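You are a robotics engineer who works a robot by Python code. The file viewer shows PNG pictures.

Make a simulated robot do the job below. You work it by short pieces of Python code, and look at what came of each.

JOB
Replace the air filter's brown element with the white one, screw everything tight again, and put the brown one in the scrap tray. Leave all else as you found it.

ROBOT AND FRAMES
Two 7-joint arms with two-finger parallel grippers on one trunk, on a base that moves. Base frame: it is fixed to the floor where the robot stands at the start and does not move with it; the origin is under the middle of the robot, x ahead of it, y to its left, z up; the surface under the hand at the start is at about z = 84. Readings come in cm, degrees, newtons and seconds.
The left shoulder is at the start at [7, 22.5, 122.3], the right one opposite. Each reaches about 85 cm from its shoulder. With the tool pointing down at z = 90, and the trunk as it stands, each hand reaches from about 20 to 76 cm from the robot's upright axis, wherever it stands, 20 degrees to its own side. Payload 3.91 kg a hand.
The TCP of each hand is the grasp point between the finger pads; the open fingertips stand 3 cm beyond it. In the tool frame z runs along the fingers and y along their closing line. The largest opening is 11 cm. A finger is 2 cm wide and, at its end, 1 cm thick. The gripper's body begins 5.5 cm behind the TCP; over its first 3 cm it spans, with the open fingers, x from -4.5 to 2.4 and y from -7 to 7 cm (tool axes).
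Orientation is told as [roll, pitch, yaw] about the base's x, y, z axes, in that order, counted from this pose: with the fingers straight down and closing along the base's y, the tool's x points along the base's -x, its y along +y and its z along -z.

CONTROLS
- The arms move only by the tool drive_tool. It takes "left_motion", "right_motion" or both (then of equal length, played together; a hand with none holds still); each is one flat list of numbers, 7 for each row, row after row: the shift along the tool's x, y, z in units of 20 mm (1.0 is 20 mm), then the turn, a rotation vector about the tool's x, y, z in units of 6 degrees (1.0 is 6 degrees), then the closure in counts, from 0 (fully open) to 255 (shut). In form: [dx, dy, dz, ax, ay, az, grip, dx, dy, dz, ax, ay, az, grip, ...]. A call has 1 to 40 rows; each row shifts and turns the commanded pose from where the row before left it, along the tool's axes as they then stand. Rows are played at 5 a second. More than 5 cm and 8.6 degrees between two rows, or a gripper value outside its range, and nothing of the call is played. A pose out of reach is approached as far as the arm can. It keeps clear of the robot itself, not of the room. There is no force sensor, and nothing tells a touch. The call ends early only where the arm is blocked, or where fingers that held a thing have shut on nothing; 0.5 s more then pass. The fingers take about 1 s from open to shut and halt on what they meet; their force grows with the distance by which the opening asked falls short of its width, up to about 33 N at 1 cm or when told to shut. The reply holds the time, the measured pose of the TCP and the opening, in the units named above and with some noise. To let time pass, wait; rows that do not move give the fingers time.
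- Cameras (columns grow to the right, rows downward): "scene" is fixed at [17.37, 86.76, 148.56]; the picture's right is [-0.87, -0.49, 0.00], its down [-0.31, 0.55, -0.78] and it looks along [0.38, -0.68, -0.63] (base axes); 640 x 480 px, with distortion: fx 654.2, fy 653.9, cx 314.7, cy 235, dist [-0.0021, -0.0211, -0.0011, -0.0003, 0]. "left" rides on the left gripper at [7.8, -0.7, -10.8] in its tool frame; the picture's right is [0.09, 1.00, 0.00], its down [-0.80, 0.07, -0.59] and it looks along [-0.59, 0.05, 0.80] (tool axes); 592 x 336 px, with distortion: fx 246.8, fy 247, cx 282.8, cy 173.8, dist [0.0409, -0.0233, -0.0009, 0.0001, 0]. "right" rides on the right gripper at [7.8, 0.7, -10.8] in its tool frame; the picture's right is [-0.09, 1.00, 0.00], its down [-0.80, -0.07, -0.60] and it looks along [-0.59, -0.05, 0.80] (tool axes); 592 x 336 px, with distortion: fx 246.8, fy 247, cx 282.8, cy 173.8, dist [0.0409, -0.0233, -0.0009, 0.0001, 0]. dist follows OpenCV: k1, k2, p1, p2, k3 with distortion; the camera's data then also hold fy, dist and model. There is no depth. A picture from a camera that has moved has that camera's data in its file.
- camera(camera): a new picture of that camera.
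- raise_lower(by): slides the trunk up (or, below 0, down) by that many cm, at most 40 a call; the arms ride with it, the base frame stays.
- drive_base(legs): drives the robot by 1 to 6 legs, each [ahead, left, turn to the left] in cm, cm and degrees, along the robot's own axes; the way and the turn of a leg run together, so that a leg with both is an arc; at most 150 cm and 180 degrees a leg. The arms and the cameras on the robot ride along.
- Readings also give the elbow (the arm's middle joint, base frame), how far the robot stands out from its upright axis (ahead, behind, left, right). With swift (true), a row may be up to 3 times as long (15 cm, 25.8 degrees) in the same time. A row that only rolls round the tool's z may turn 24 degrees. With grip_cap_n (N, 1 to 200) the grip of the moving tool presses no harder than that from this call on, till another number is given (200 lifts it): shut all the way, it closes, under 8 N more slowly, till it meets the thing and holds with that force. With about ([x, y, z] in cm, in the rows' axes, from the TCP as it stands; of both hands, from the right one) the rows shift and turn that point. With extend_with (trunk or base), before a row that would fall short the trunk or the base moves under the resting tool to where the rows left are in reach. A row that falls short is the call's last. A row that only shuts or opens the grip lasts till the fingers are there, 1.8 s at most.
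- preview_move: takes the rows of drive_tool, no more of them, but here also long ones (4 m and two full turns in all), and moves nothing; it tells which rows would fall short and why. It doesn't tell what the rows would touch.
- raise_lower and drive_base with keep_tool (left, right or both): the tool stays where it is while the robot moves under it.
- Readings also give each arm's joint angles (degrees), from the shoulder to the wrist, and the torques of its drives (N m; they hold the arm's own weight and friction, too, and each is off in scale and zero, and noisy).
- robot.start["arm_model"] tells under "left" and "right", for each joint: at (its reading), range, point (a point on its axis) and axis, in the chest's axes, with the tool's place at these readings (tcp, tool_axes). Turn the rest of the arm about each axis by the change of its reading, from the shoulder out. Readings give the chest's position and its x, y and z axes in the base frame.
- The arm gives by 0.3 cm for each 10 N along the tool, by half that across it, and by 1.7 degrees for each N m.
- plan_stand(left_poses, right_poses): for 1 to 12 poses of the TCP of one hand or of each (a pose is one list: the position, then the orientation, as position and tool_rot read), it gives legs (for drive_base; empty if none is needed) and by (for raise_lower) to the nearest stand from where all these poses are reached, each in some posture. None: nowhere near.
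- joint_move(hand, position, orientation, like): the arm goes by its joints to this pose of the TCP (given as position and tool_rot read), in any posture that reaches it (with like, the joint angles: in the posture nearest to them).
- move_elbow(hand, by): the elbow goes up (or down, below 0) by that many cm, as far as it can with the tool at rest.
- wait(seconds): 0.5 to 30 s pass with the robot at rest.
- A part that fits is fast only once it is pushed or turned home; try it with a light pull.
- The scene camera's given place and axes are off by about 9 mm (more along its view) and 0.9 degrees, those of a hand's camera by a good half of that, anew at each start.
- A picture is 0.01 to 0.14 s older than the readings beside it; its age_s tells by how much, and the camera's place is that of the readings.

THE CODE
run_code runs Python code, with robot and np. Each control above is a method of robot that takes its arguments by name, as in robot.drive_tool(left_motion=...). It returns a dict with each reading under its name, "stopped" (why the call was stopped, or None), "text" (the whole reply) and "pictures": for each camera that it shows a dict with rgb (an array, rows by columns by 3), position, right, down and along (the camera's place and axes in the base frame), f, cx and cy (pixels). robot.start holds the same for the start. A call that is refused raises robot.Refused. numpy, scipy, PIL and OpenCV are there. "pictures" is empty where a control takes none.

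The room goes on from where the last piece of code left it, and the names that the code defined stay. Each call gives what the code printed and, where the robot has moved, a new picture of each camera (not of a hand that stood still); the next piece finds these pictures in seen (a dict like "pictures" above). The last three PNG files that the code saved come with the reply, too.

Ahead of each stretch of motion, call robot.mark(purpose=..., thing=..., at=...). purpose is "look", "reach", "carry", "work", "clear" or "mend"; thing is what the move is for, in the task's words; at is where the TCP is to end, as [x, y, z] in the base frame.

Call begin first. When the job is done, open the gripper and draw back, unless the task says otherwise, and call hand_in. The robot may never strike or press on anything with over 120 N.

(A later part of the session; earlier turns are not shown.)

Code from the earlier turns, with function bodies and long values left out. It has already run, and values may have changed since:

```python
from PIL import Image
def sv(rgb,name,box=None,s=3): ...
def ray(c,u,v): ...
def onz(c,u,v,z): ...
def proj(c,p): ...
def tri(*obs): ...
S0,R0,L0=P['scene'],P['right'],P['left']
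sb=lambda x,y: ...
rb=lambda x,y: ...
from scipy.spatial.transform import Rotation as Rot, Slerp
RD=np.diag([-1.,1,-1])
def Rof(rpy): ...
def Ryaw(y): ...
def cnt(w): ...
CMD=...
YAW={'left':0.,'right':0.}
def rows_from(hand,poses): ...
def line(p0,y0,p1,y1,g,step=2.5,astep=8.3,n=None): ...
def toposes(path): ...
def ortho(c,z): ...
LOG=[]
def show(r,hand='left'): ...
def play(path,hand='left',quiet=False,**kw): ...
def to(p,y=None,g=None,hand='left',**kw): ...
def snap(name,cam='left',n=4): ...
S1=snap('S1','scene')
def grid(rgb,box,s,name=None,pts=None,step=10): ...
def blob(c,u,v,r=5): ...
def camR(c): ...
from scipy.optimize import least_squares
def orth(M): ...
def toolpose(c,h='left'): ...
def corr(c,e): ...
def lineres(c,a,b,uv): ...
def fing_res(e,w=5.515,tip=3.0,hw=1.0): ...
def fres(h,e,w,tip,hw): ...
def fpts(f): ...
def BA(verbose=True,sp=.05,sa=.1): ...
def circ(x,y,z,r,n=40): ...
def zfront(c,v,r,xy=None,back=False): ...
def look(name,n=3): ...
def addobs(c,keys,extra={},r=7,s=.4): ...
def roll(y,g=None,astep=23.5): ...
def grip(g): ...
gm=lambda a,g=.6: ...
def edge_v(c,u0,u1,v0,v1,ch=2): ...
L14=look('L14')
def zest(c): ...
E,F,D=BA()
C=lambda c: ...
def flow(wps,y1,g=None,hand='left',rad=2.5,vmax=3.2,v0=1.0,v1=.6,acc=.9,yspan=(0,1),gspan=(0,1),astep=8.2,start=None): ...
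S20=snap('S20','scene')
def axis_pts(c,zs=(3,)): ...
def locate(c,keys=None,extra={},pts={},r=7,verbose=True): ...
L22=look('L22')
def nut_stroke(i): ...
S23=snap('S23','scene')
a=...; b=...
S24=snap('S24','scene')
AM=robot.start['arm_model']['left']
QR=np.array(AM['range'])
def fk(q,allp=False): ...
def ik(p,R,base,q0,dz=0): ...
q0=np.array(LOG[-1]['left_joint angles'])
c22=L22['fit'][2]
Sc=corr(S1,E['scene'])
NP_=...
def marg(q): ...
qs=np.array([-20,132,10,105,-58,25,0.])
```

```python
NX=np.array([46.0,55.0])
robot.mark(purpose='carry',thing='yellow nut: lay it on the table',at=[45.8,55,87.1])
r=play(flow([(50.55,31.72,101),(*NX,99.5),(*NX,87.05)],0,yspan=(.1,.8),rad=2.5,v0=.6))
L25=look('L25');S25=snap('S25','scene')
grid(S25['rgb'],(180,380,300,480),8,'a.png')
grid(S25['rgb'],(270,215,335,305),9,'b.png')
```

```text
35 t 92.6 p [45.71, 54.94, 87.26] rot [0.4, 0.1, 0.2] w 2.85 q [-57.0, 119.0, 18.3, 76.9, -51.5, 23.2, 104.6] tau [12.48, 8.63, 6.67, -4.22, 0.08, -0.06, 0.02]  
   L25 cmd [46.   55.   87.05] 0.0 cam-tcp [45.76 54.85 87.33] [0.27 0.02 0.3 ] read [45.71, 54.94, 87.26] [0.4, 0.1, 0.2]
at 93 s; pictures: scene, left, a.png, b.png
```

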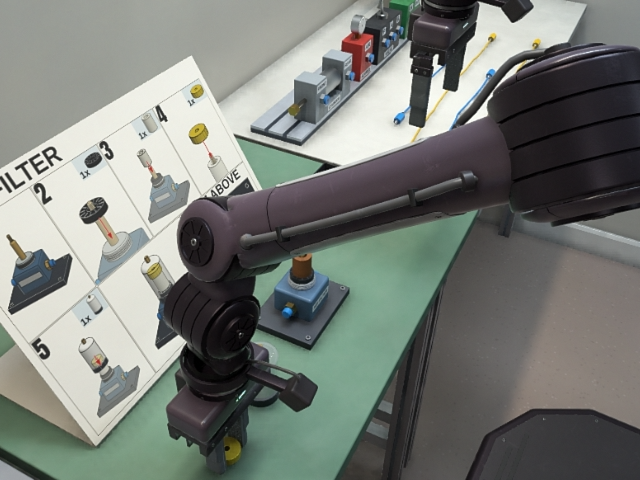

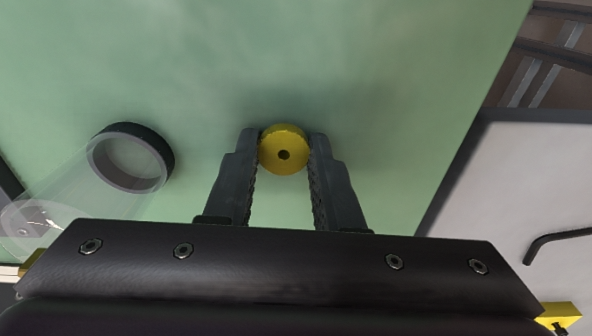

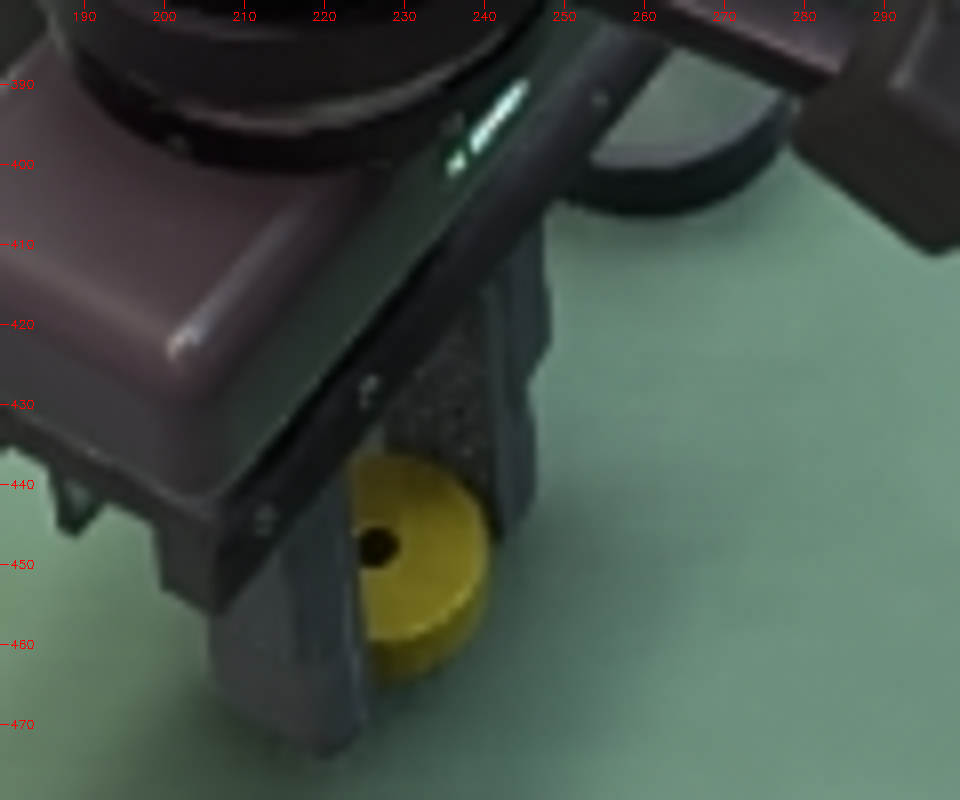

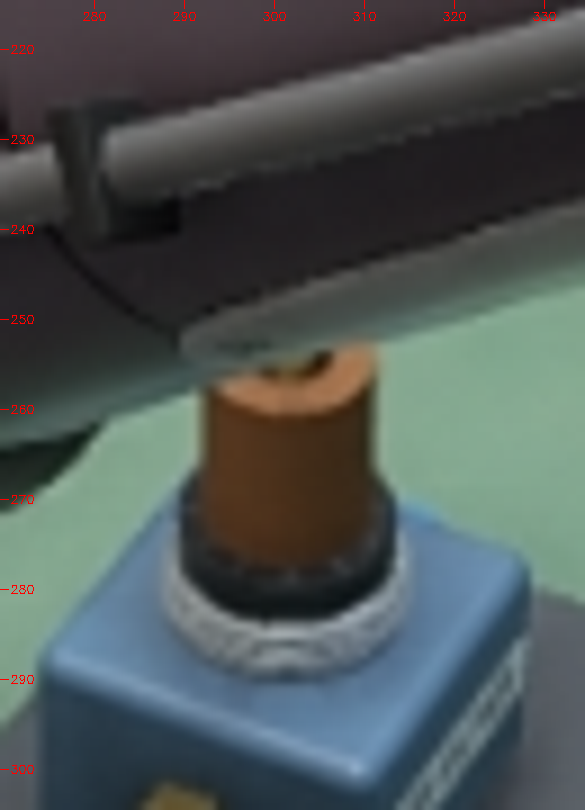

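```python
pz=np.array([*NX,86.82])
r=play([(pz,0,255)])
robot.mark(purpose='clear',thing='yellow nut',at=[45.8,55,87.1])
r=play([(pz,0,cnt(4.4))])
L26=look('L26')
OFF=np.array([-.22,-.1,.22])
pe=np.array([F[0],F[1],94.7])-OFF
robot.mark(purpose='reach',thing='brown element',at=[50.32,31.6,94.7])
r=play(flow([(*NX,100),(pe[0],pe[1],100.5),pe],0,rad=2.5))
L27=look('L27');p,R,cc=locate(L27,['s1','s3'])
S27=snap('S27','scene')
Image.fromarray(np.concatenate([grid(c['rgb'],(220,60,345,210),6,pts=axis_pts(c,(-.3,.7,1.95,3))) for c in (L26,L27)],1)).save('a.png')
```

```text
36 t 93.0 p [45.68, 55.0, 87.14] rot [0.4, 0.1, 0.2] w 2.85 q [-57.2, 119.0, 18.4, 76.9, -51.3, 23.2, 104.7] tau [11.99, 8.1, 6.54, -3.65, 0.15, -0.04, 0.02]  
37 t 93.8 p [45.61, 54.86, 86.9] rot [0.3, 0.1, 0.3] w 4.43 q [-57.3, 119.0, 18.4, 76.8, -51.3, 23.3, 104.6] tau [12.46, 9.07, 6.31, -3.78, 0.08, 0.0, -0.02]  
   L26 cmd [46.   55.   86.82] 0 cam-tcp [45.75 54.95 86.99] [0.21 0.07 0.32] read [45.61, 54.86, 86.9] [0.3, 0.1, 0.3]
38 t 98.0 p [50.41, 31.7, 94.55] rot [0.2, 0.0, 0.4] w 4.43 q [-53.9, 136.1, 34.5, 97.8, -58.4, 20.8, 137.6] tau [14.36, 5.22, 7.17, -3.78, 0.13, 0.06, -0.07]  
   L27 cmd [50.54 31.7  94.48] 0.0 cam-tcp [50.41 31.52 94.59] [0.17 0.02 0.31] read [50.41, 31.7, 94.55] [0.2, 0.0, 0.4]
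   located [50.43 31.64 94.6 ] [0.2  0.01 0.33] chi2 1.6 axis-tcp [-0.12 -0.05]
at 98 s; pictures: scene, left, a.png
```

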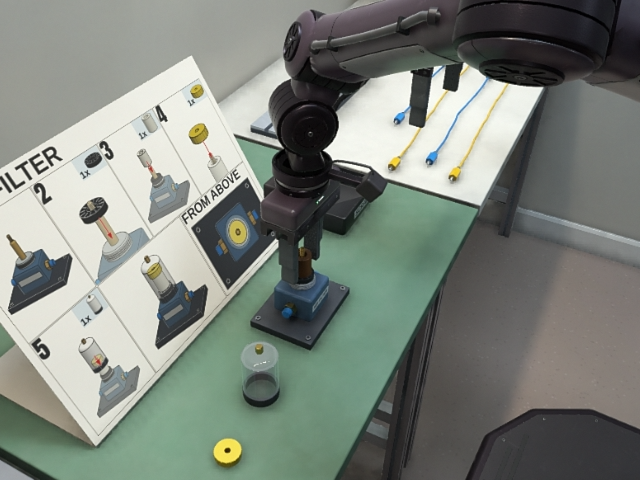

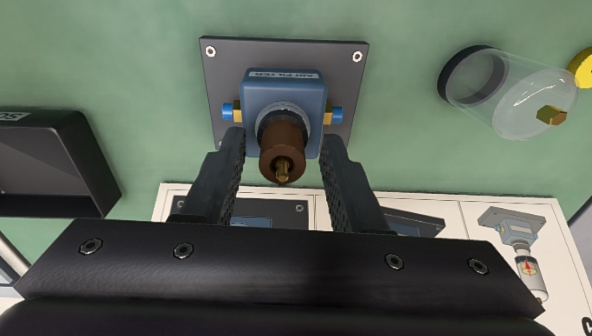

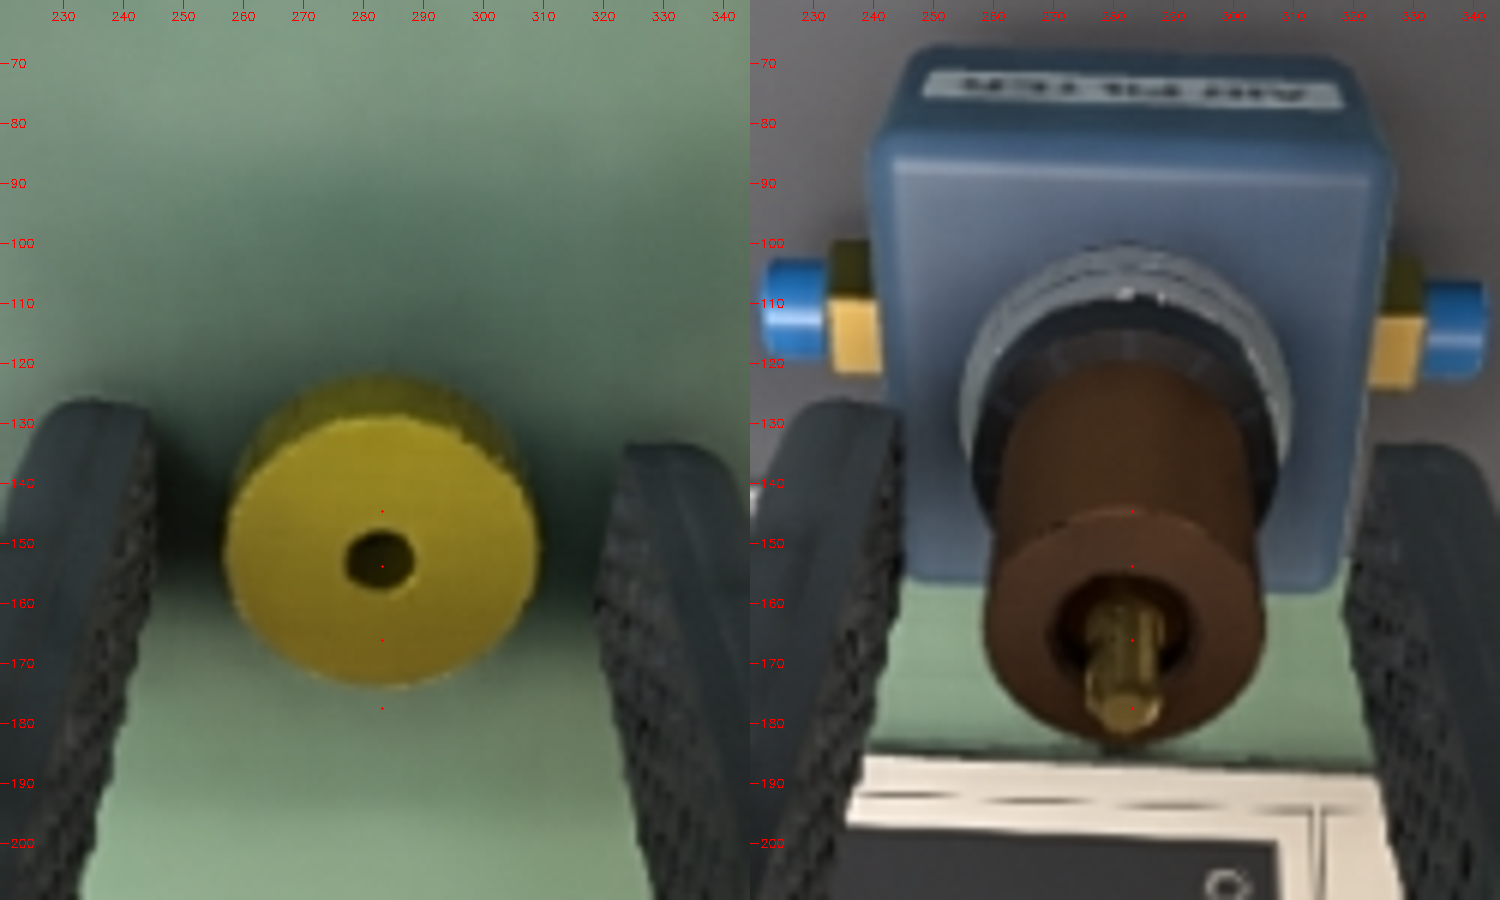

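```python
pe=CMD['left'][0]+[-.1,-.05,0]
r=play([(pe,0,cnt(3.4)),(pe,0,255)],grip_cap_n=15)
L28=look('L28');locate(L28,['s1','s3'])
robot.mark(purpose='carry',thing='brown element: off the stem',at=[50.32,31.6,100.5])
r=play(flow([pe+[0,0,6]],0,v0=.5,v1=1,acc=.4))
L29=look('L29');locate(L29,['s1','s3'],r=6);S29=snap('S29','scene')
Image.fromarray(np.concatenate([grid(c['rgb'],(220,60,345,210),6,pts=axis_pts(c,(-.3,.7,1.95,3))) for c in (L28,L29)],1)).save('a.png')
grid(S29['rgb'],(270,205,335,305),9,'b.png')
NP_['nut2']=(45.7,54.95,87)
for base,dz in [((7,0,-33),0),((7,-2,-33),0),((7,0,-36),0),((6,-3,-35),0),((7,-4,-32),0),((4,-3,-40),0)]:
    o=[]
    for nme,p in NP_.items():
        q,e=ik(p,Ryaw(0),base,qs,dz);o.append(f'{nme}:{marg(q):.0f}/{e}')
    print(base,dz,' '.join(o))
```

```text
39 t 99.7 p [50.29, 31.58, 94.55] rot [0.1, 0.0, 0.2] w 2.44 q [-53.8, 135.8, 34.4, 98.1, -58.3, 20.7, 137.6] tau [15.0, 4.2, 7.31, -2.91, 0.02, -0.05, -0.03]  
   L28 cmd [50.44 31.65 94.48] 0 cam-tcp [50.2  31.63 94.52] [-0.14 -0.08  0.26] read [50.29, 31.58, 94.55] [0.1, 0.0, 0.2]
   located [50.3  31.63 94.56] [-0.01 -0.05  0.23] chi2 2.0 axis-tcp [ 0.02 -0.03]
40 t 101.1 p [50.14, 31.55, 100.76] rot [0.1, 0.0, 0.3] w 2.44 q [-45.6, 135.8, 35.1, 99.0, -64.7, 26.4, 136.0] tau [13.58, 5.3, 7.47, -4.13, 0.03, 0.07, -0.06]  
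   L29 cmd [ 50.44  31.65 100.48] 0.0 cam-tcp [ 50.28  31.6  100.66] [-0.08 -0.07  0.37] read [50.14, 31.55, 100.76] [0.1, 0.0, 0.3]
   located [ 50.26  31.64 100.73] [ 0.05 -0.06  0.33] chi2 3.8 axis-tcp [ 0.06 -0.05]
(7, 0, -33) 0 tray:22/0.0 whiteup:14/0.01 white:2/0.01 filtup:8/0.01 filt:15/0.0 nut:13/0.0 nut2:26/0.0 bowl:15/0.0 bowlup:1/0.01
(7, -2, -33) 0 tray:25/0.0 whiteup:15/0.0 white:3/0.01 filtup:7/0.01 filt:15/0.0 nut:14/0.0 nut2:29/0.0 bowl:16/0.0 bowlup:1/0.01
(7, 0, -36) 0 tray:24/0.0 whiteup:18/0.0 white:5/0.01 filtup:5/0.01 filt:12/0.0 nut:14/0.0 nut2:29/0.0 bowl:15/0.0 bowlup:0/0.05
(6, -3, -35) 0 tray:26/0.0 whiteup:18/0.0 white:4/0.01 filtup:6/0.01 filt:13/0.0 nut:15/0.0 nut2:32/0.0 bowl:18/0.0 bowlup:1/0.01
(7, -4, -32) 0 tray:25/0.0 whiteup:16/0.0 white:3/0.01 filtup:7/0.01 filt:15/0.0 nut:15/0.0 nut2:30/0.0 bowl:17/0.0 bowlup:3/0.01
(4, -3, -40) 0 tray:27/0.0 whiteup:22/0.0 white:7/0.01 filtup:3/0.01 filt:10/0.0 nut:18/0.0 nut2:38/0.0 bowl:22/0.0 bowlup:0/0.02
at 101 s; pictures: scene, left, a.png, b.png
```

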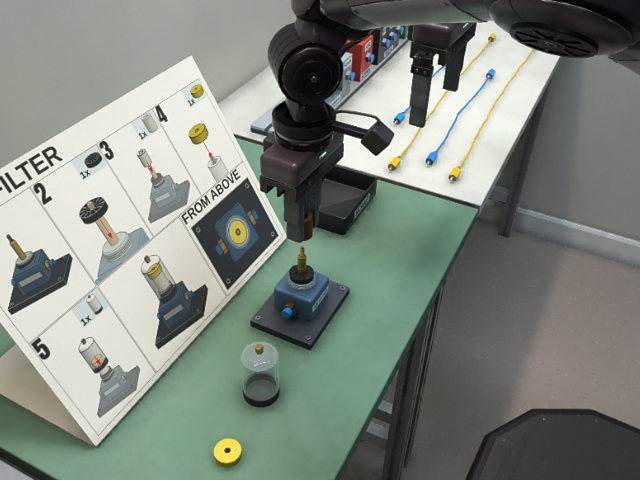

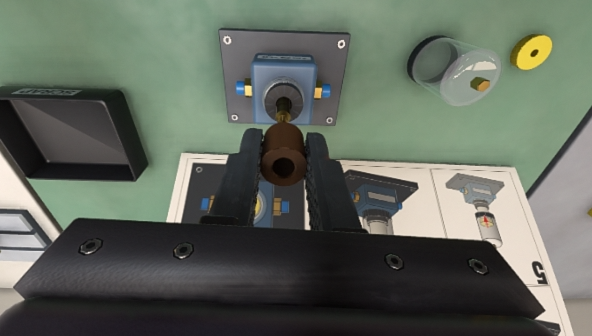

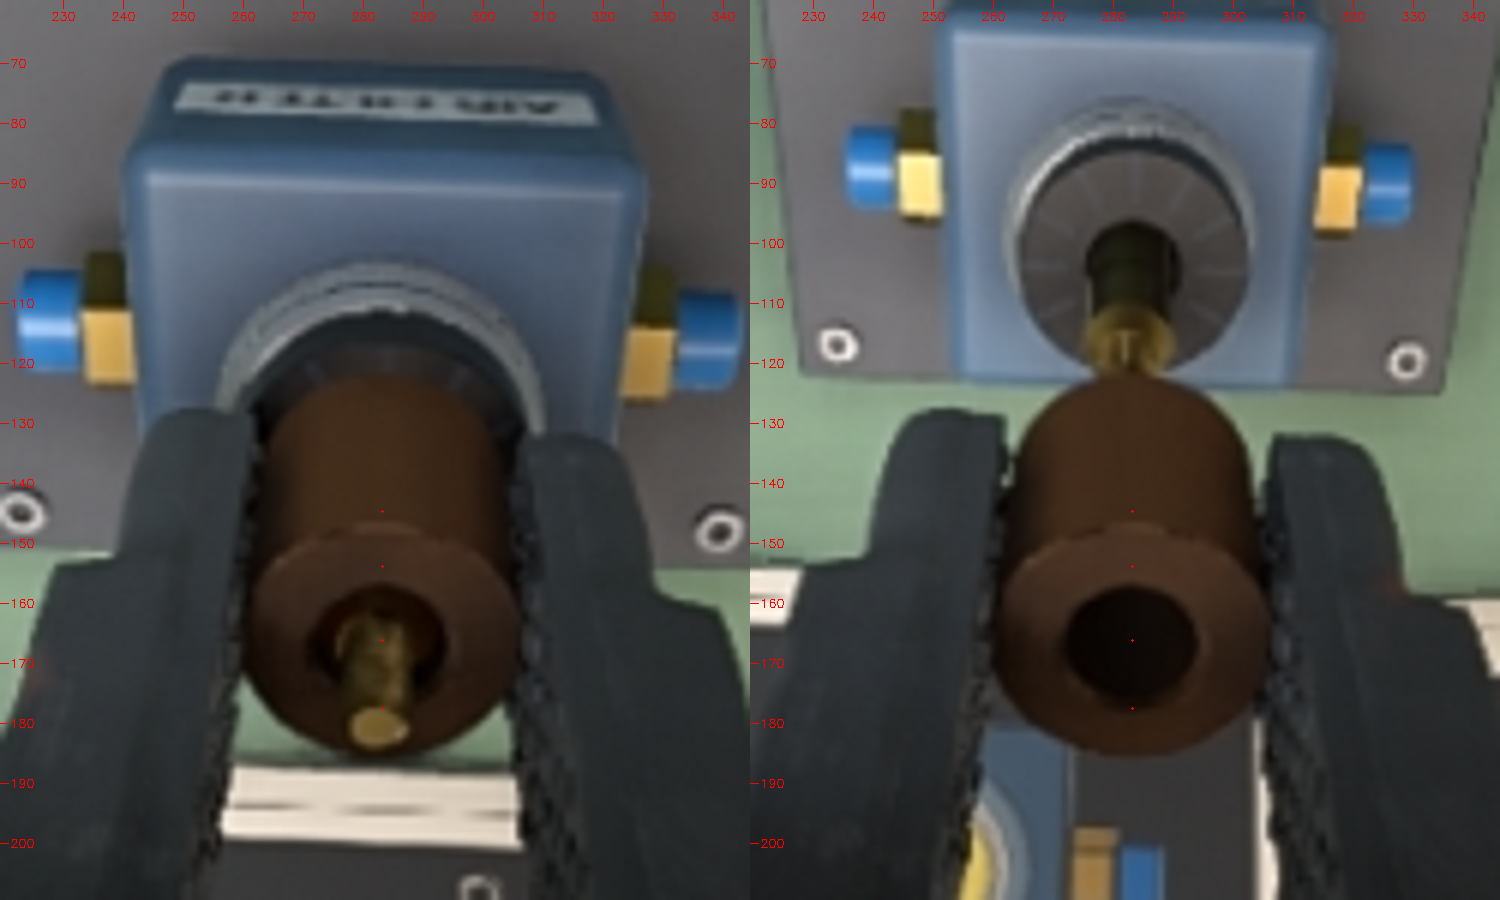

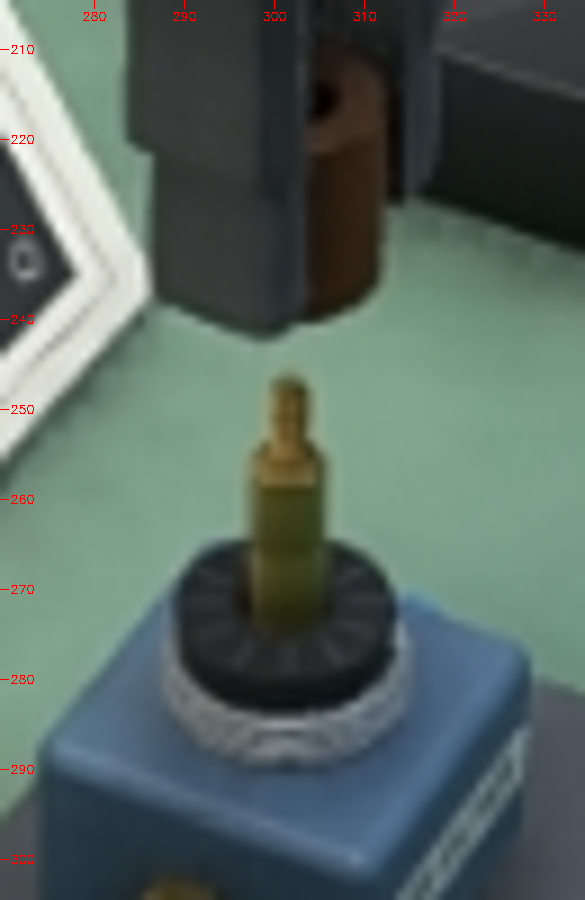

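```python
robot.mark(purpose='carry',thing='brown element: to the scrap tray',at=[58,8.6,88])
r=robot.drive_base(legs=[[6.1,-2.2,-38]],keep_tool='left');r['cmd']=None;LOG.append(r);print(r['text'])
L30=look('L30');p,R,cc=locate(L30,['s0','s1','s2','s3'],r=6)
c29=L29['fit'][2]
print('tray',[onz(c29,u,v,87.9).round(1) for u,v in[(103,101),(136,181)]],'floor corner',tri((Sc,*sb(573,55)),(C(L14),560,117)))
```

```text
clock: 103.5
left_position: [50.13, 31.74, 100.73]
left_tool_rot: [0.1, 0.1, 0.5]
left_grip_width: 2.44
left_joint angles: [-24.7, 110.1, 22.0, 109.7, -79.9, 15.5, 131.3]
left_joint torques: [8.81, 12.07, 8.91, -2.76, 0.17, 0.1, 0.02]
left_elbow: [24.72, 45.99, 131.56]
right_position: [46.05, -2.17, 108.92]
right_tool_rot: [-0.1, 0.1, -11.6]
right_grip_width: 11.01
right_joint angles: [136.7, -4.8, -119.2, 90.9, -55.0, 45.9, -172.1]
right_joint torques: [12.88, 6.02, 4.64, -5.87, -0.08, 0.02, 0.01]
right_elbow: [25.63, -24.49, 143.17]
trunk travel left (down, up): [-71.8, 22.2]
robot x, y, heading: [1.73, -1.07, -11.7]
stands out: [48.3, 26.5, 58.3, 28.2]
chest position: [2.1, -0.66, 122.3]
chest axes: [[0.9794, -0.2018, -0.0032], [0.2018, 0.9794, -0.0025], [0.0036, 0.0018, 1.0]]
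cut short: leg 1
   L30 cmd [ 50.44  31.65 100.48] 0.0 cam-tcp [ 50.    31.73 100.75] [0.1  0.04 0.49] read [50.13, 31.74, 100.73] [0.1, 0.1, 0.5]
   located [ 50.14  31.78 100.76] [0.12 0.04 0.51] chi2 4.7 axis-tcp [ 0.18 -0.18]
tray [array([52.7, 14.9, 87.9]), array([62.2, 15.4, 87.9])] floor corner (array([65.94, -0.01, 78.92]), [2.9, 2.9])
at 103 s; pictures: scene, right
```

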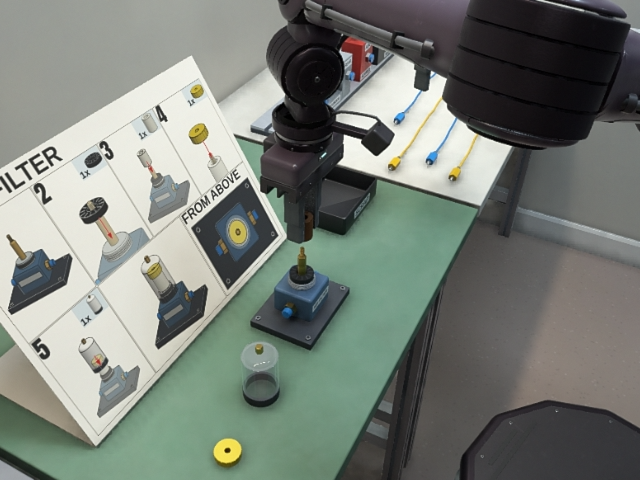

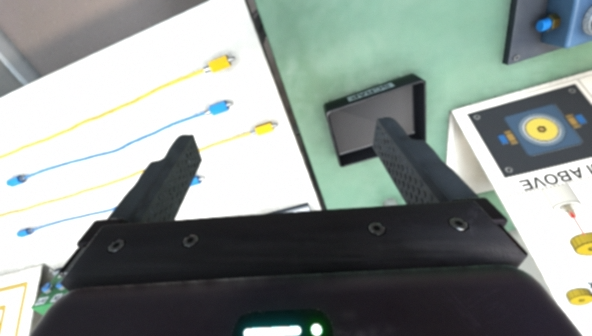

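```python
r=robot.drive_base(legs=[[3.3,-0.1,-24.5]]);r['cmd']=None;LOG.append(r);print(r['text'])
def resync(c):
    p,R=toolpose(c);rd=LOG[c['log']]
    p=.5*(p+np.array(rd['left_position']));R=orth(R+Rof(rd['left_tool_rot']))
    y=Rot.from_matrix(R@RD).as_euler('xyz',degrees=True)[2];y+=360*round((YAW['left']-y)/360)
    CMD['left']=[p,R];YAW['left']=y;print('resync',p.round(2),round(y,2))
L31=look('L31');resync(L31)
sv(L31['rgb'],'a.png',None,2.5)
```

```text
clock: 105.2
left_position: [62.13, 7.89, 100.77]
left_tool_rot: [0.1, 0.0, -23.5]
left_grip_width: 2.44
left_joint angles: [-24.7, 110.0, 21.9, 109.7, -79.9, 15.4, 131.3]
left_joint torques: [8.9, 12.23, 8.99, -2.89, 0.14, 0.1, -0.02]
left_elbow: [45.06, 30.93, 131.41]
right_position: [44.57, -21.22, 109.11]
right_tool_rot: [-0.2, 0.0, -35.7]
right_grip_width: 11.01
right_joint angles: [136.8, -4.8, -119.2, 90.9, -55.0, 45.9, -172.0]
right_joint torques: [12.6, 6.23, 4.51, -5.62, 0.05, 0.12, -0.01]
right_elbow: [16.65, -33.31, 143.29]
trunk travel left (down, up): [-71.8, 22.2]
robot x, y, heading: [4.35, -2.03, -35.7]
stands out: [48.1, 26.5, 58.4, 28.2]
chest position: [5.1, -2.04, 122.19]
chest axes: [[0.8113, -0.5846, -0.0024], [0.5846, 0.8113, -0.0029], [0.0036, 0.0009, 1.0]]
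   L31 cmd [ 50.44  31.65 100.48] 0.0 cam-tcp [ 62.21   7.77 100.82] [  0.07   0.01 -23.59] read [62.13, 7.89, 100.77] [0.1, 0.0, -23.5]
resync [ 62.17   7.83 100.79] -23.54
at 105 s; pictures: scene, right, left, a.png
```

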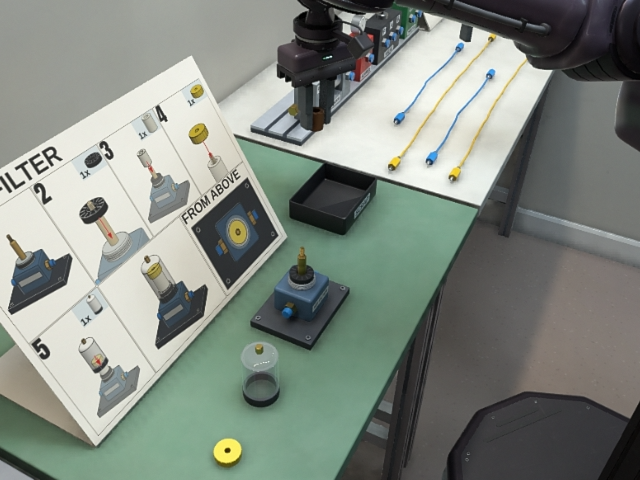

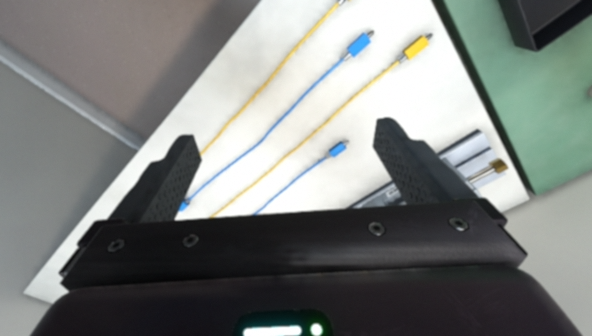

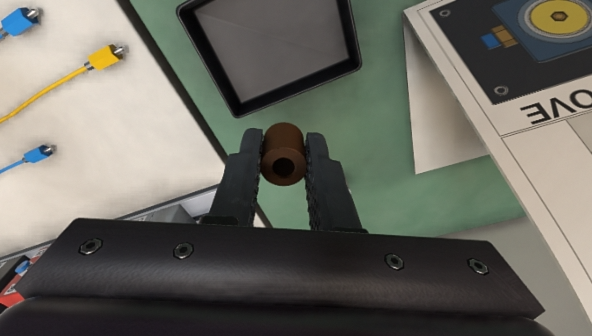

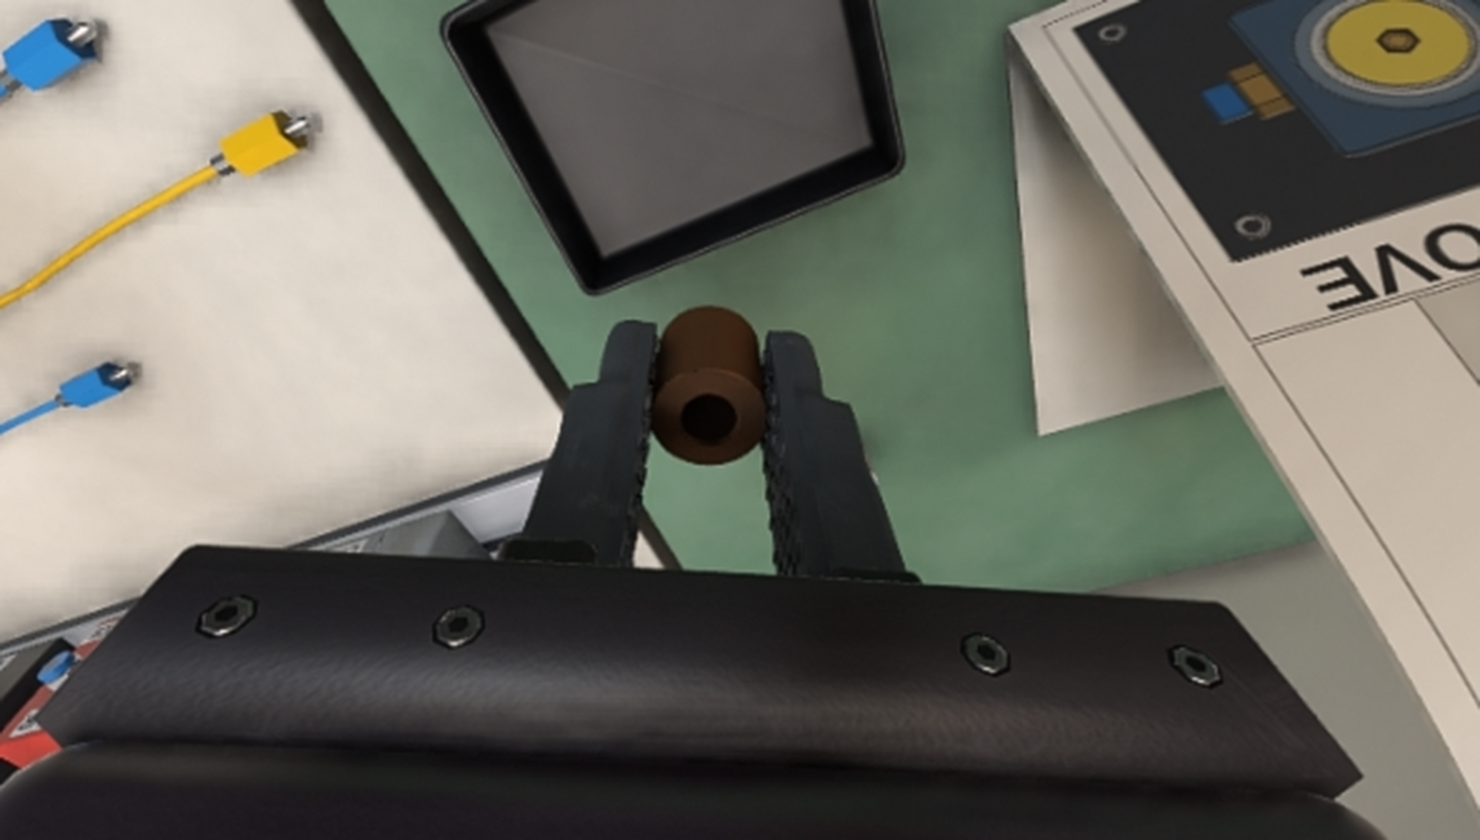

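```python
c31=C(L31);u=lambda a,b:(a/2.5-.3,b/2.5-.3)
print('floor corner',tri((Sc,*sb(573,55)),(c31,*u(605,257))))
cs=[onz(c31,*u(a,b),87.9).round(1) for a,b in[(440,22),(590,298),(908,170)]];print(cs,(cs[0]+cs[2])/2)
print('poster corner',onz(c31,*u(1008,25),84.5),'poster back',onz(c31,*u(1038,436),84),'table far',onz(c31,*u(1310,543),84),onz(c31,*u(1100,592),84),'rail',onz(c31,*u(550,460),85))
def prev(path):
    print(len(path),robot.preview_move(left_motion=rows_from('left',toposes(path)))['text'])
TX=(58.0,8.7)
W=[((*TX,95),-5,255),((*TX,88),0,255),((*TX,95),0,150),((77.7,10.4,94),0,150),((77.7,10.4,87.6),0,150),((77.7,10.4,98),0,255),((55,12,101),0,255),((50.3,31.6,101),0,255),((50.3,31.6,94.6),0,255),((50.3,31.6,101),0,255),((45.7,55,99),0,255),((45.7,55,87),0,255)]
prev([(np.array(p),y,g) for p,y,g in W])
```

```text
floor corner (array([62.84,  2.71, 84.51]), [0.08, 0.08])
[array([53.6,  2. , 87.9]), array([63.2,  2.4, 87.9]), array([62.6, 15. , 87.9])] [58.1  8.5 87.9]
poster corner [59.97376439 19.70477081 84.5       ] poster back [79.65224863 20.48532646 84.        ] table far [93.44279546 35.75468728 84.        ] [94.21526272 23.89127981 84.        ] rail [71.98406537 -4.56774179 85.        ]
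12 every row is in reach
at 105 s; pictures: scene
```

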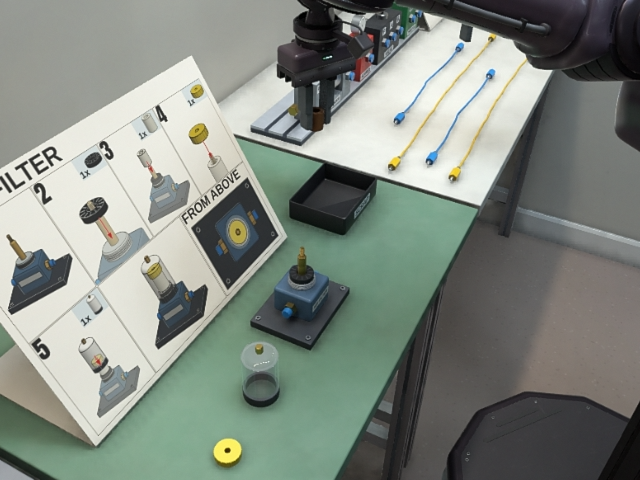

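```python
TX=(58.1,8.5)
r=play(flow([(*TX,95),(*TX,87.92)],0,yspan=(0,.65),rad=3))
L32=look('L32')
```

```text
43 t 107.0 p [57.86, 8.44, 87.92] rot [0.0, 0.2, -0.3] w 2.44 q [-37.6, 109.2, 11.6, 115.1, -59.1, 2.6, 159.6] tau [7.16, 9.76, 7.1, -1.13, 0.59, 0.01, -0.06]  
   L32 cmd [58.1   8.5  87.92] 0.0 cam-tcp [57.95  8.38 87.93] [ 0.05  0.16 -0.13] read [57.86, 8.44, 87.92] [0.0, 0.2, -0.3]
at 107 s; pictures: scene, left
```

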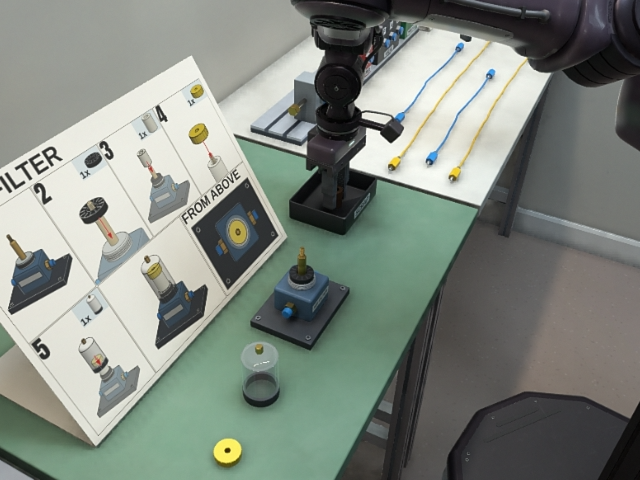

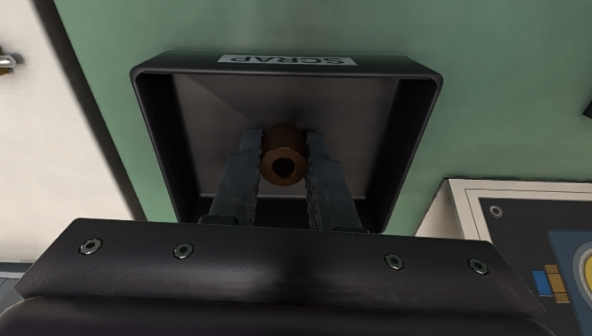

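```python
robot.mark(purpose='clear',thing='brown element',at=[58,8.5,88])
r=play([(np.array([*TX,88.02]),0,cnt(4.8))]*3)
L33=look('L33')
robot.mark(purpose='reach',thing='white element',at=[77.7,10.4,87.6])
r=play(flow([(*TX,94),(72,9.8,93)],0,rad=2.5,v1=1.2))
L34=look('L34')
def armpts(r):
    A=np.array(r['chest axes']).T;c=np.array(r['chest position']);t,R,ps=fk(r['left_joint angles'],True)
    return np.array([c+A@p for p in ps+[t]])
print(armpts(r).round(1))
o,d=ray(Sc,191,56);print('poster top',o+d*(20.4-o[1])/d[1])
sv(L34['rgb'],'a.png',None,2.5)
```

```text
44 t 108.4 p [57.9, 8.44, 87.9] rot [0.0, 0.3, -0.3] w 4.81 q [-37.3, 109.0, 11.5, 115.2, -59.3, 2.6, 159.5] tau [9.0, 9.98, 7.46, -0.89, 0.05, 0.0, -0.03]  
   L33 cmd [58.1   8.5  88.02] 0 cam-tcp [58.    8.4  87.95] [ 0.01  0.33 -0.25] read [57.9, 8.44, 87.9] [0.0, 0.3, -0.3]
45 t 110.5 p [71.75, 9.8, 92.91] rot [0.0, 0.3, -0.3] w 4.81 q [-47.4, 123.1, 18.3, 85.6, -57.5, 24.1, 147.1] tau [13.05, 8.82, 6.89, -3.78, 0.21, -0.07, 0.03]  
   L34 cmd [72.   9.8 93. ] 0.0 cam-tcp [71.97  9.69 92.94] [ 0.02  0.31 -0.36] read [71.75, 9.8, 92.91] [0.0, 0.3, -0.3]
[[ 19.5   6.2 122.2]
 [ 23.6  11.9 122.2]
 [ 30.9  15.9 125.5]
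 [ 49.2  24.  132.2]
 [ 69.    8.1 119. ]
 [ 71.5   9.8 112.2]
 [ 71.5   9.8 106.7]
 [ 71.5   9.8  93.2]]
poster top [ 74.72549505  20.4        110.59687334]
at 111 s; pictures: scene, left, a.png
```

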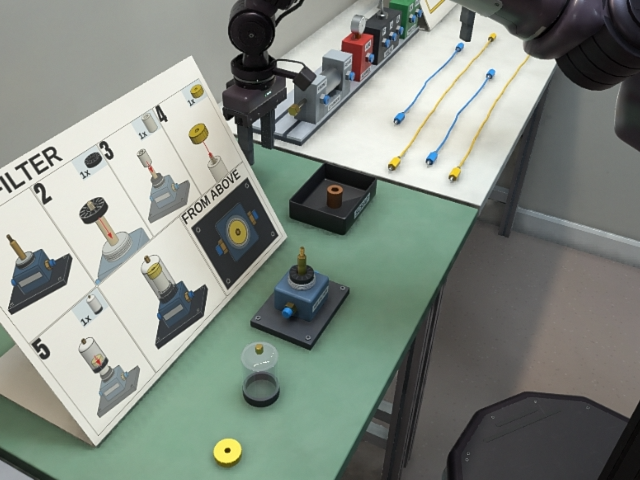

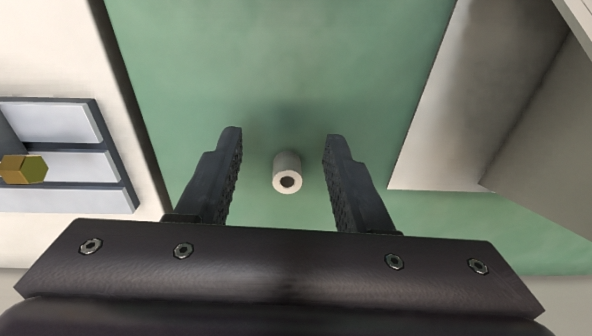

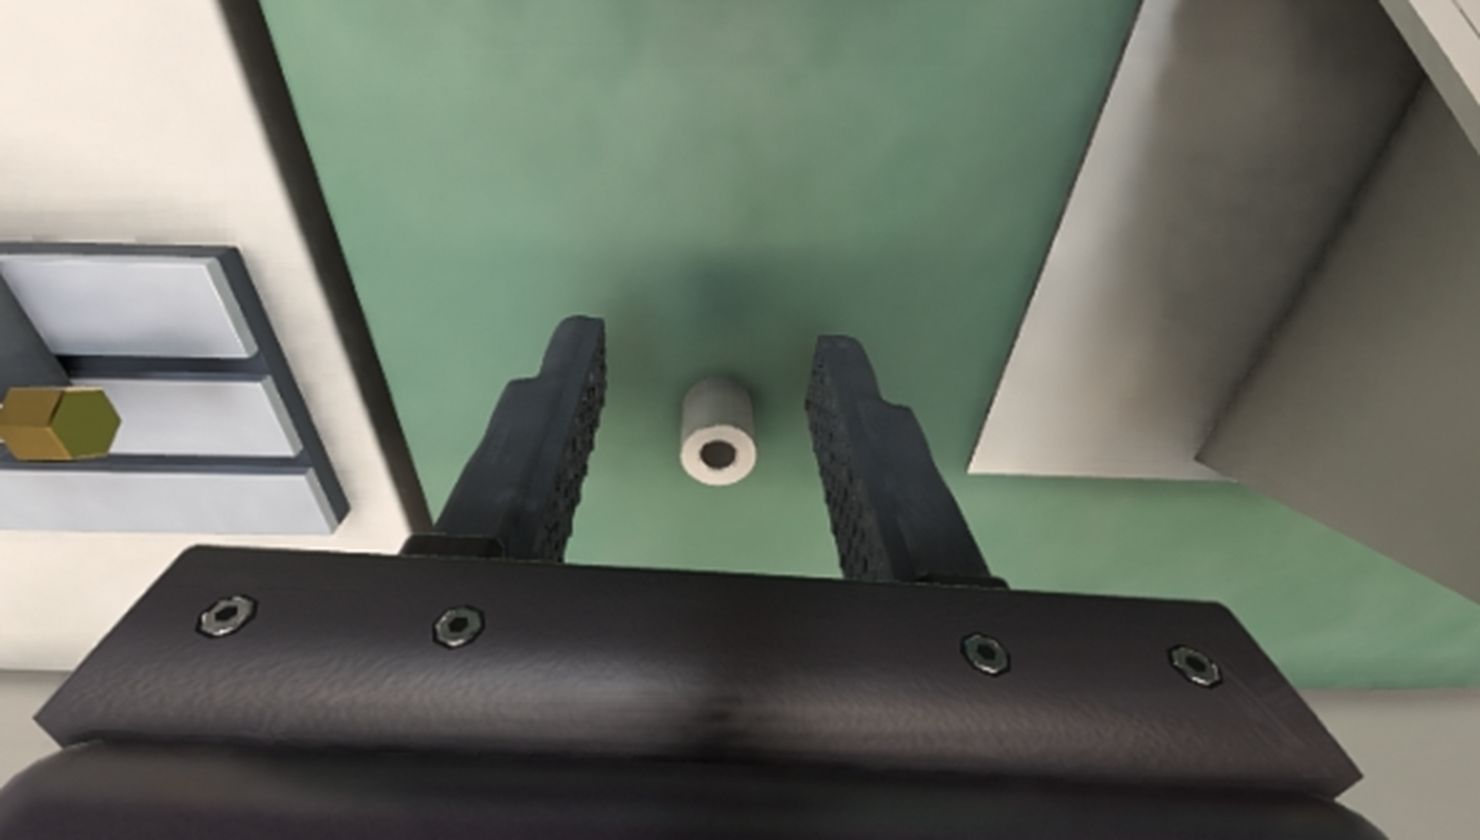

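```python
def hole(c,u,v,r):
    g=np.asarray(c['rgb'],float).mean(2)
    for it in range(4):
        yy,xx=np.mgrid[int(v)-r-2:int(v)+r+3,int(u)-r-2:int(u)+r+3]
        m=(xx-u)**2+((yy-v)/.85)**2<=r*r;w=g[yy,xx];hi=np.percentile(w[m],80);lo=np.percentile(w[m],15)
        w=np.clip(((hi-w)/(hi-lo)-.25)*2,0,1)*m;u,v=(w*xx).sum()/w.sum(),(w*yy).sum()/w.sum()
    return round(u,2),round(v,2)
p,R,cc=locate(L34)
h=hole(L34,287,181.3,10);wp=onz(cc,*h,87.0);print(h,wp)
pw=CMD['left'][0]+(np.array([wp[0],wp[1],87.58])-p)
r=play(flow([pw+[-.3,0,3.3],pw],0,rad=2.5))
L35=look('L35');p,R,cc=locate(L35)
h=hole(L35,*proj(cc,wp),15);wp=onz(cc,*h,87.0);print(h,wp,wp-p)
Image.fromarray(np.concatenate([grid(c['rgb'],(220,60,345,210),6,pts=axis_pts(c,(-.3,.7,1.95,3))) for c in (L28,L35)],1)).save('a.png')
```

```text
located [71.86  9.74 92.92] [ 0.01  0.31 -0.33] chi2 0.0 axis-tcp [-21.55  21.85]
(np.float64(286.75), np.float64(181.29)) [76.8696516  10.41520555 87.        ]
46 t 112.3 p [76.91, 10.46, 87.47] rot [0.0, 0.3, -0.3] w 4.81 q [-65.8, 129.6, 21.9, 68.0, -47.7, 31.0, 145.8] tau [15.33, 5.37, 5.4, -4.74, 0.05, 0.05, -0.05]  
   L35 cmd [77.01 10.47 87.66] 0.0 cam-tcp [76.98 10.35 87.51] [ 0.07  0.28 -0.28] read [76.91, 10.46, 87.47] [0.0, 0.3, -0.3]
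   located [76.95 10.41 87.49] [ 0.03  0.29 -0.29] chi2 0.0 axis-tcp [-26.63  21.19]
(np.float64(283.78), np.float64(168.5)) [76.93814634 10.43575047 87.        ] [-0.00709641  0.02859627 -0.49139125]
at 112 s; pictures: scene, left, a.png
```

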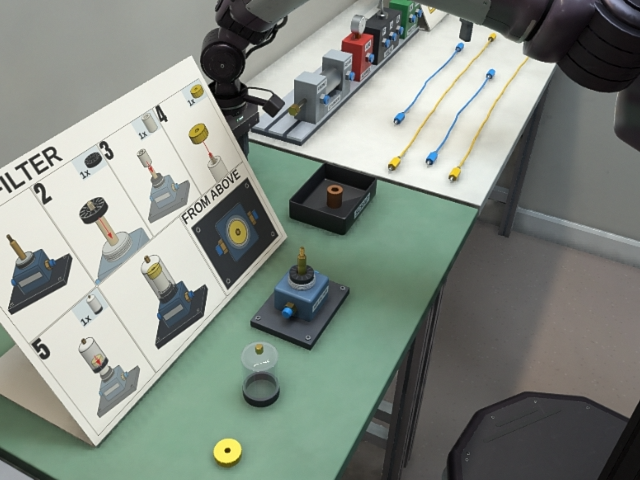

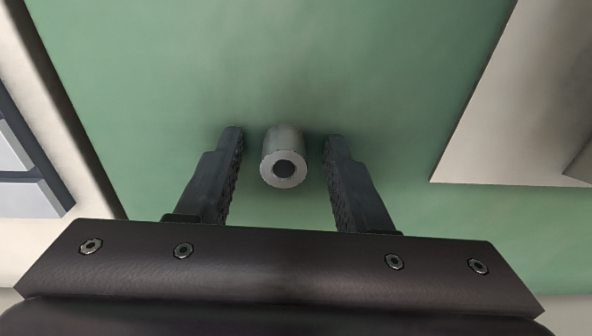

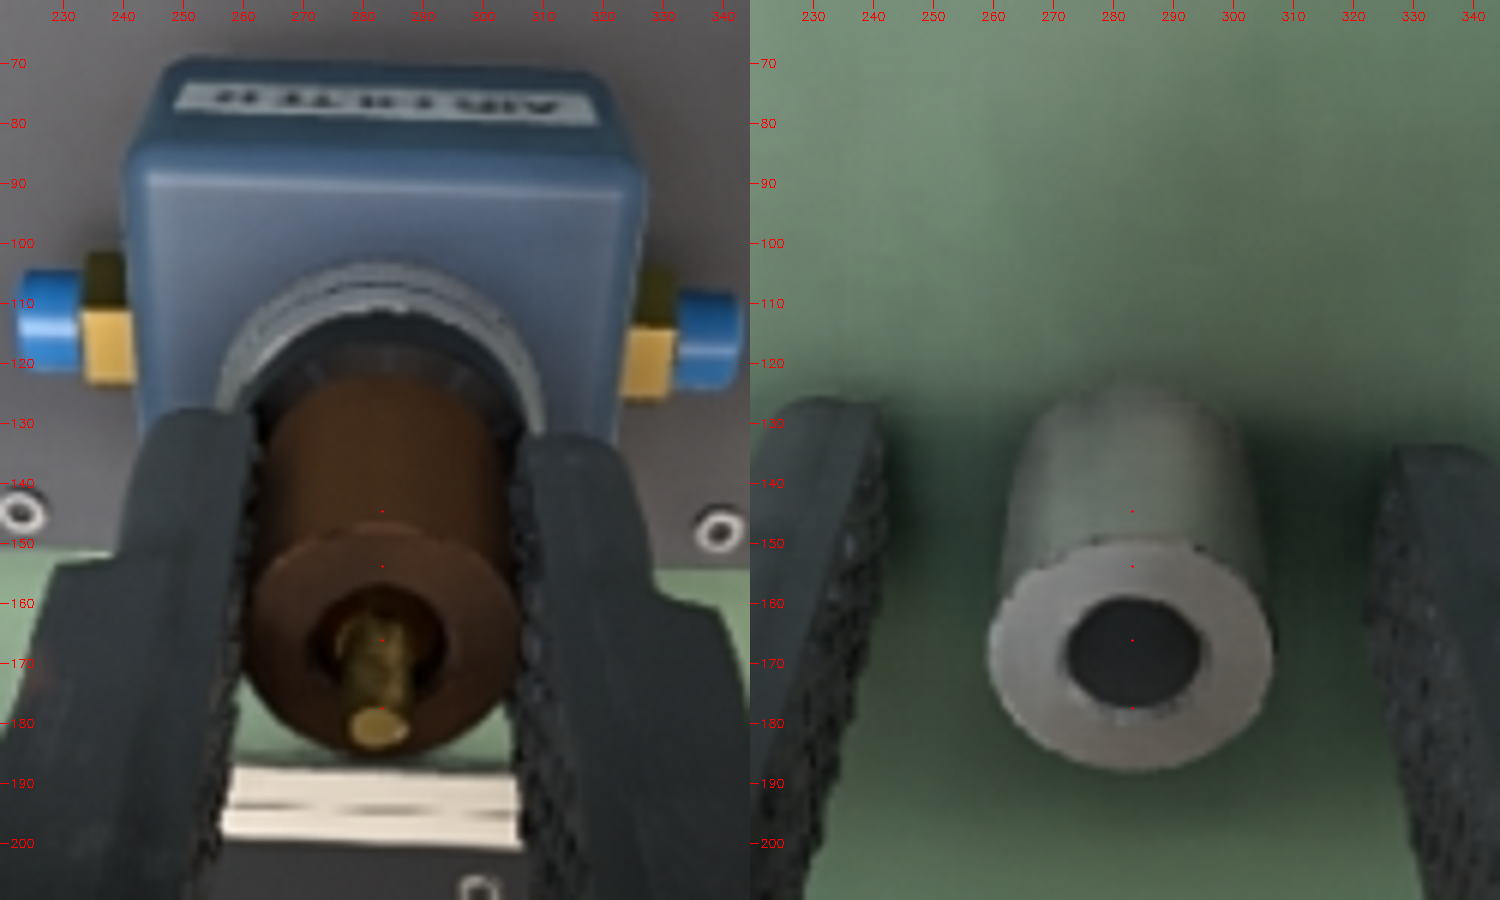

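```python
r=play(grip(255))
L36=look('L36')
CMD['left']=[np.array([76.92,10.42,87.53]),Rof([0.03,0.27,-0.3])];YAW['left']=-0.3
robot.mark(purpose='carry',thing='white element: onto the stem',at=[50.32,31.6,94.5])
path=flow([(76.5,10.4,95),(58,10.6,99.5),(F[0],F[1],102),(F[0],F[1],99.3)],-25,yspan=(.35,.9),rad=5)
prev(path)
r=play(path)
L37=look('L37');p,R,cc=locate(L37,['s1','s3','s2'],r=6);S37=snap('S37','scene')
Image.fromarray(np.concatenate([grid(c['rgb'],(220,60,345,210),6,pts=axis_pts(c,(-.3,.7,1.95,3))) for c in (L36,L37)],1)).save('a.png')
grid(S37['rgb'],(270,205,335,305),9,'b.png')
```

```text
47 t 114.1 p [76.87, 10.57, 87.54] rot [-0.2, 0.3, -0.3] w 2.42 q [-65.4, 129.1, 21.9, 68.5, -47.7, 30.6, 145.7] tau [14.24, 6.58, 5.5, -5.16, 0.17, 0.1, 0.04]  
   L36 cmd [77.01 10.47 87.66] 0.0 cam-tcp [76.88 10.45 87.49] [-0.27  0.11 -0.3 ] read [76.87, 10.57, 87.54] [-0.2, 0.3, -0.3]
18 every row is in reach
48 t 118.7 p [50.08, 31.55, 99.35] rot [0.5, -0.2, -25.0] w 2.42 q [45.8, 139.1, -69.3, 125.4, -61.6, 18.6, 98.2] tau [-2.22, 9.48, 7.1, -3.15, 0.06, 0.03, -0.01]  
   L37 cmd [50.32 31.6  99.3 ] -25.0 cam-tcp [50.15 31.47 99.44] [  0.42  -0.09 -24.8 ] read [50.08, 31.55, 99.35] [0.5, -0.2, -25.0]
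   located [50.13 31.53 99.39] [  0.47  -0.15 -24.89] chi2 0.6 axis-tcp [0.19 0.06]
at 119 s; pictures: scene, left, a.png, b.png
```

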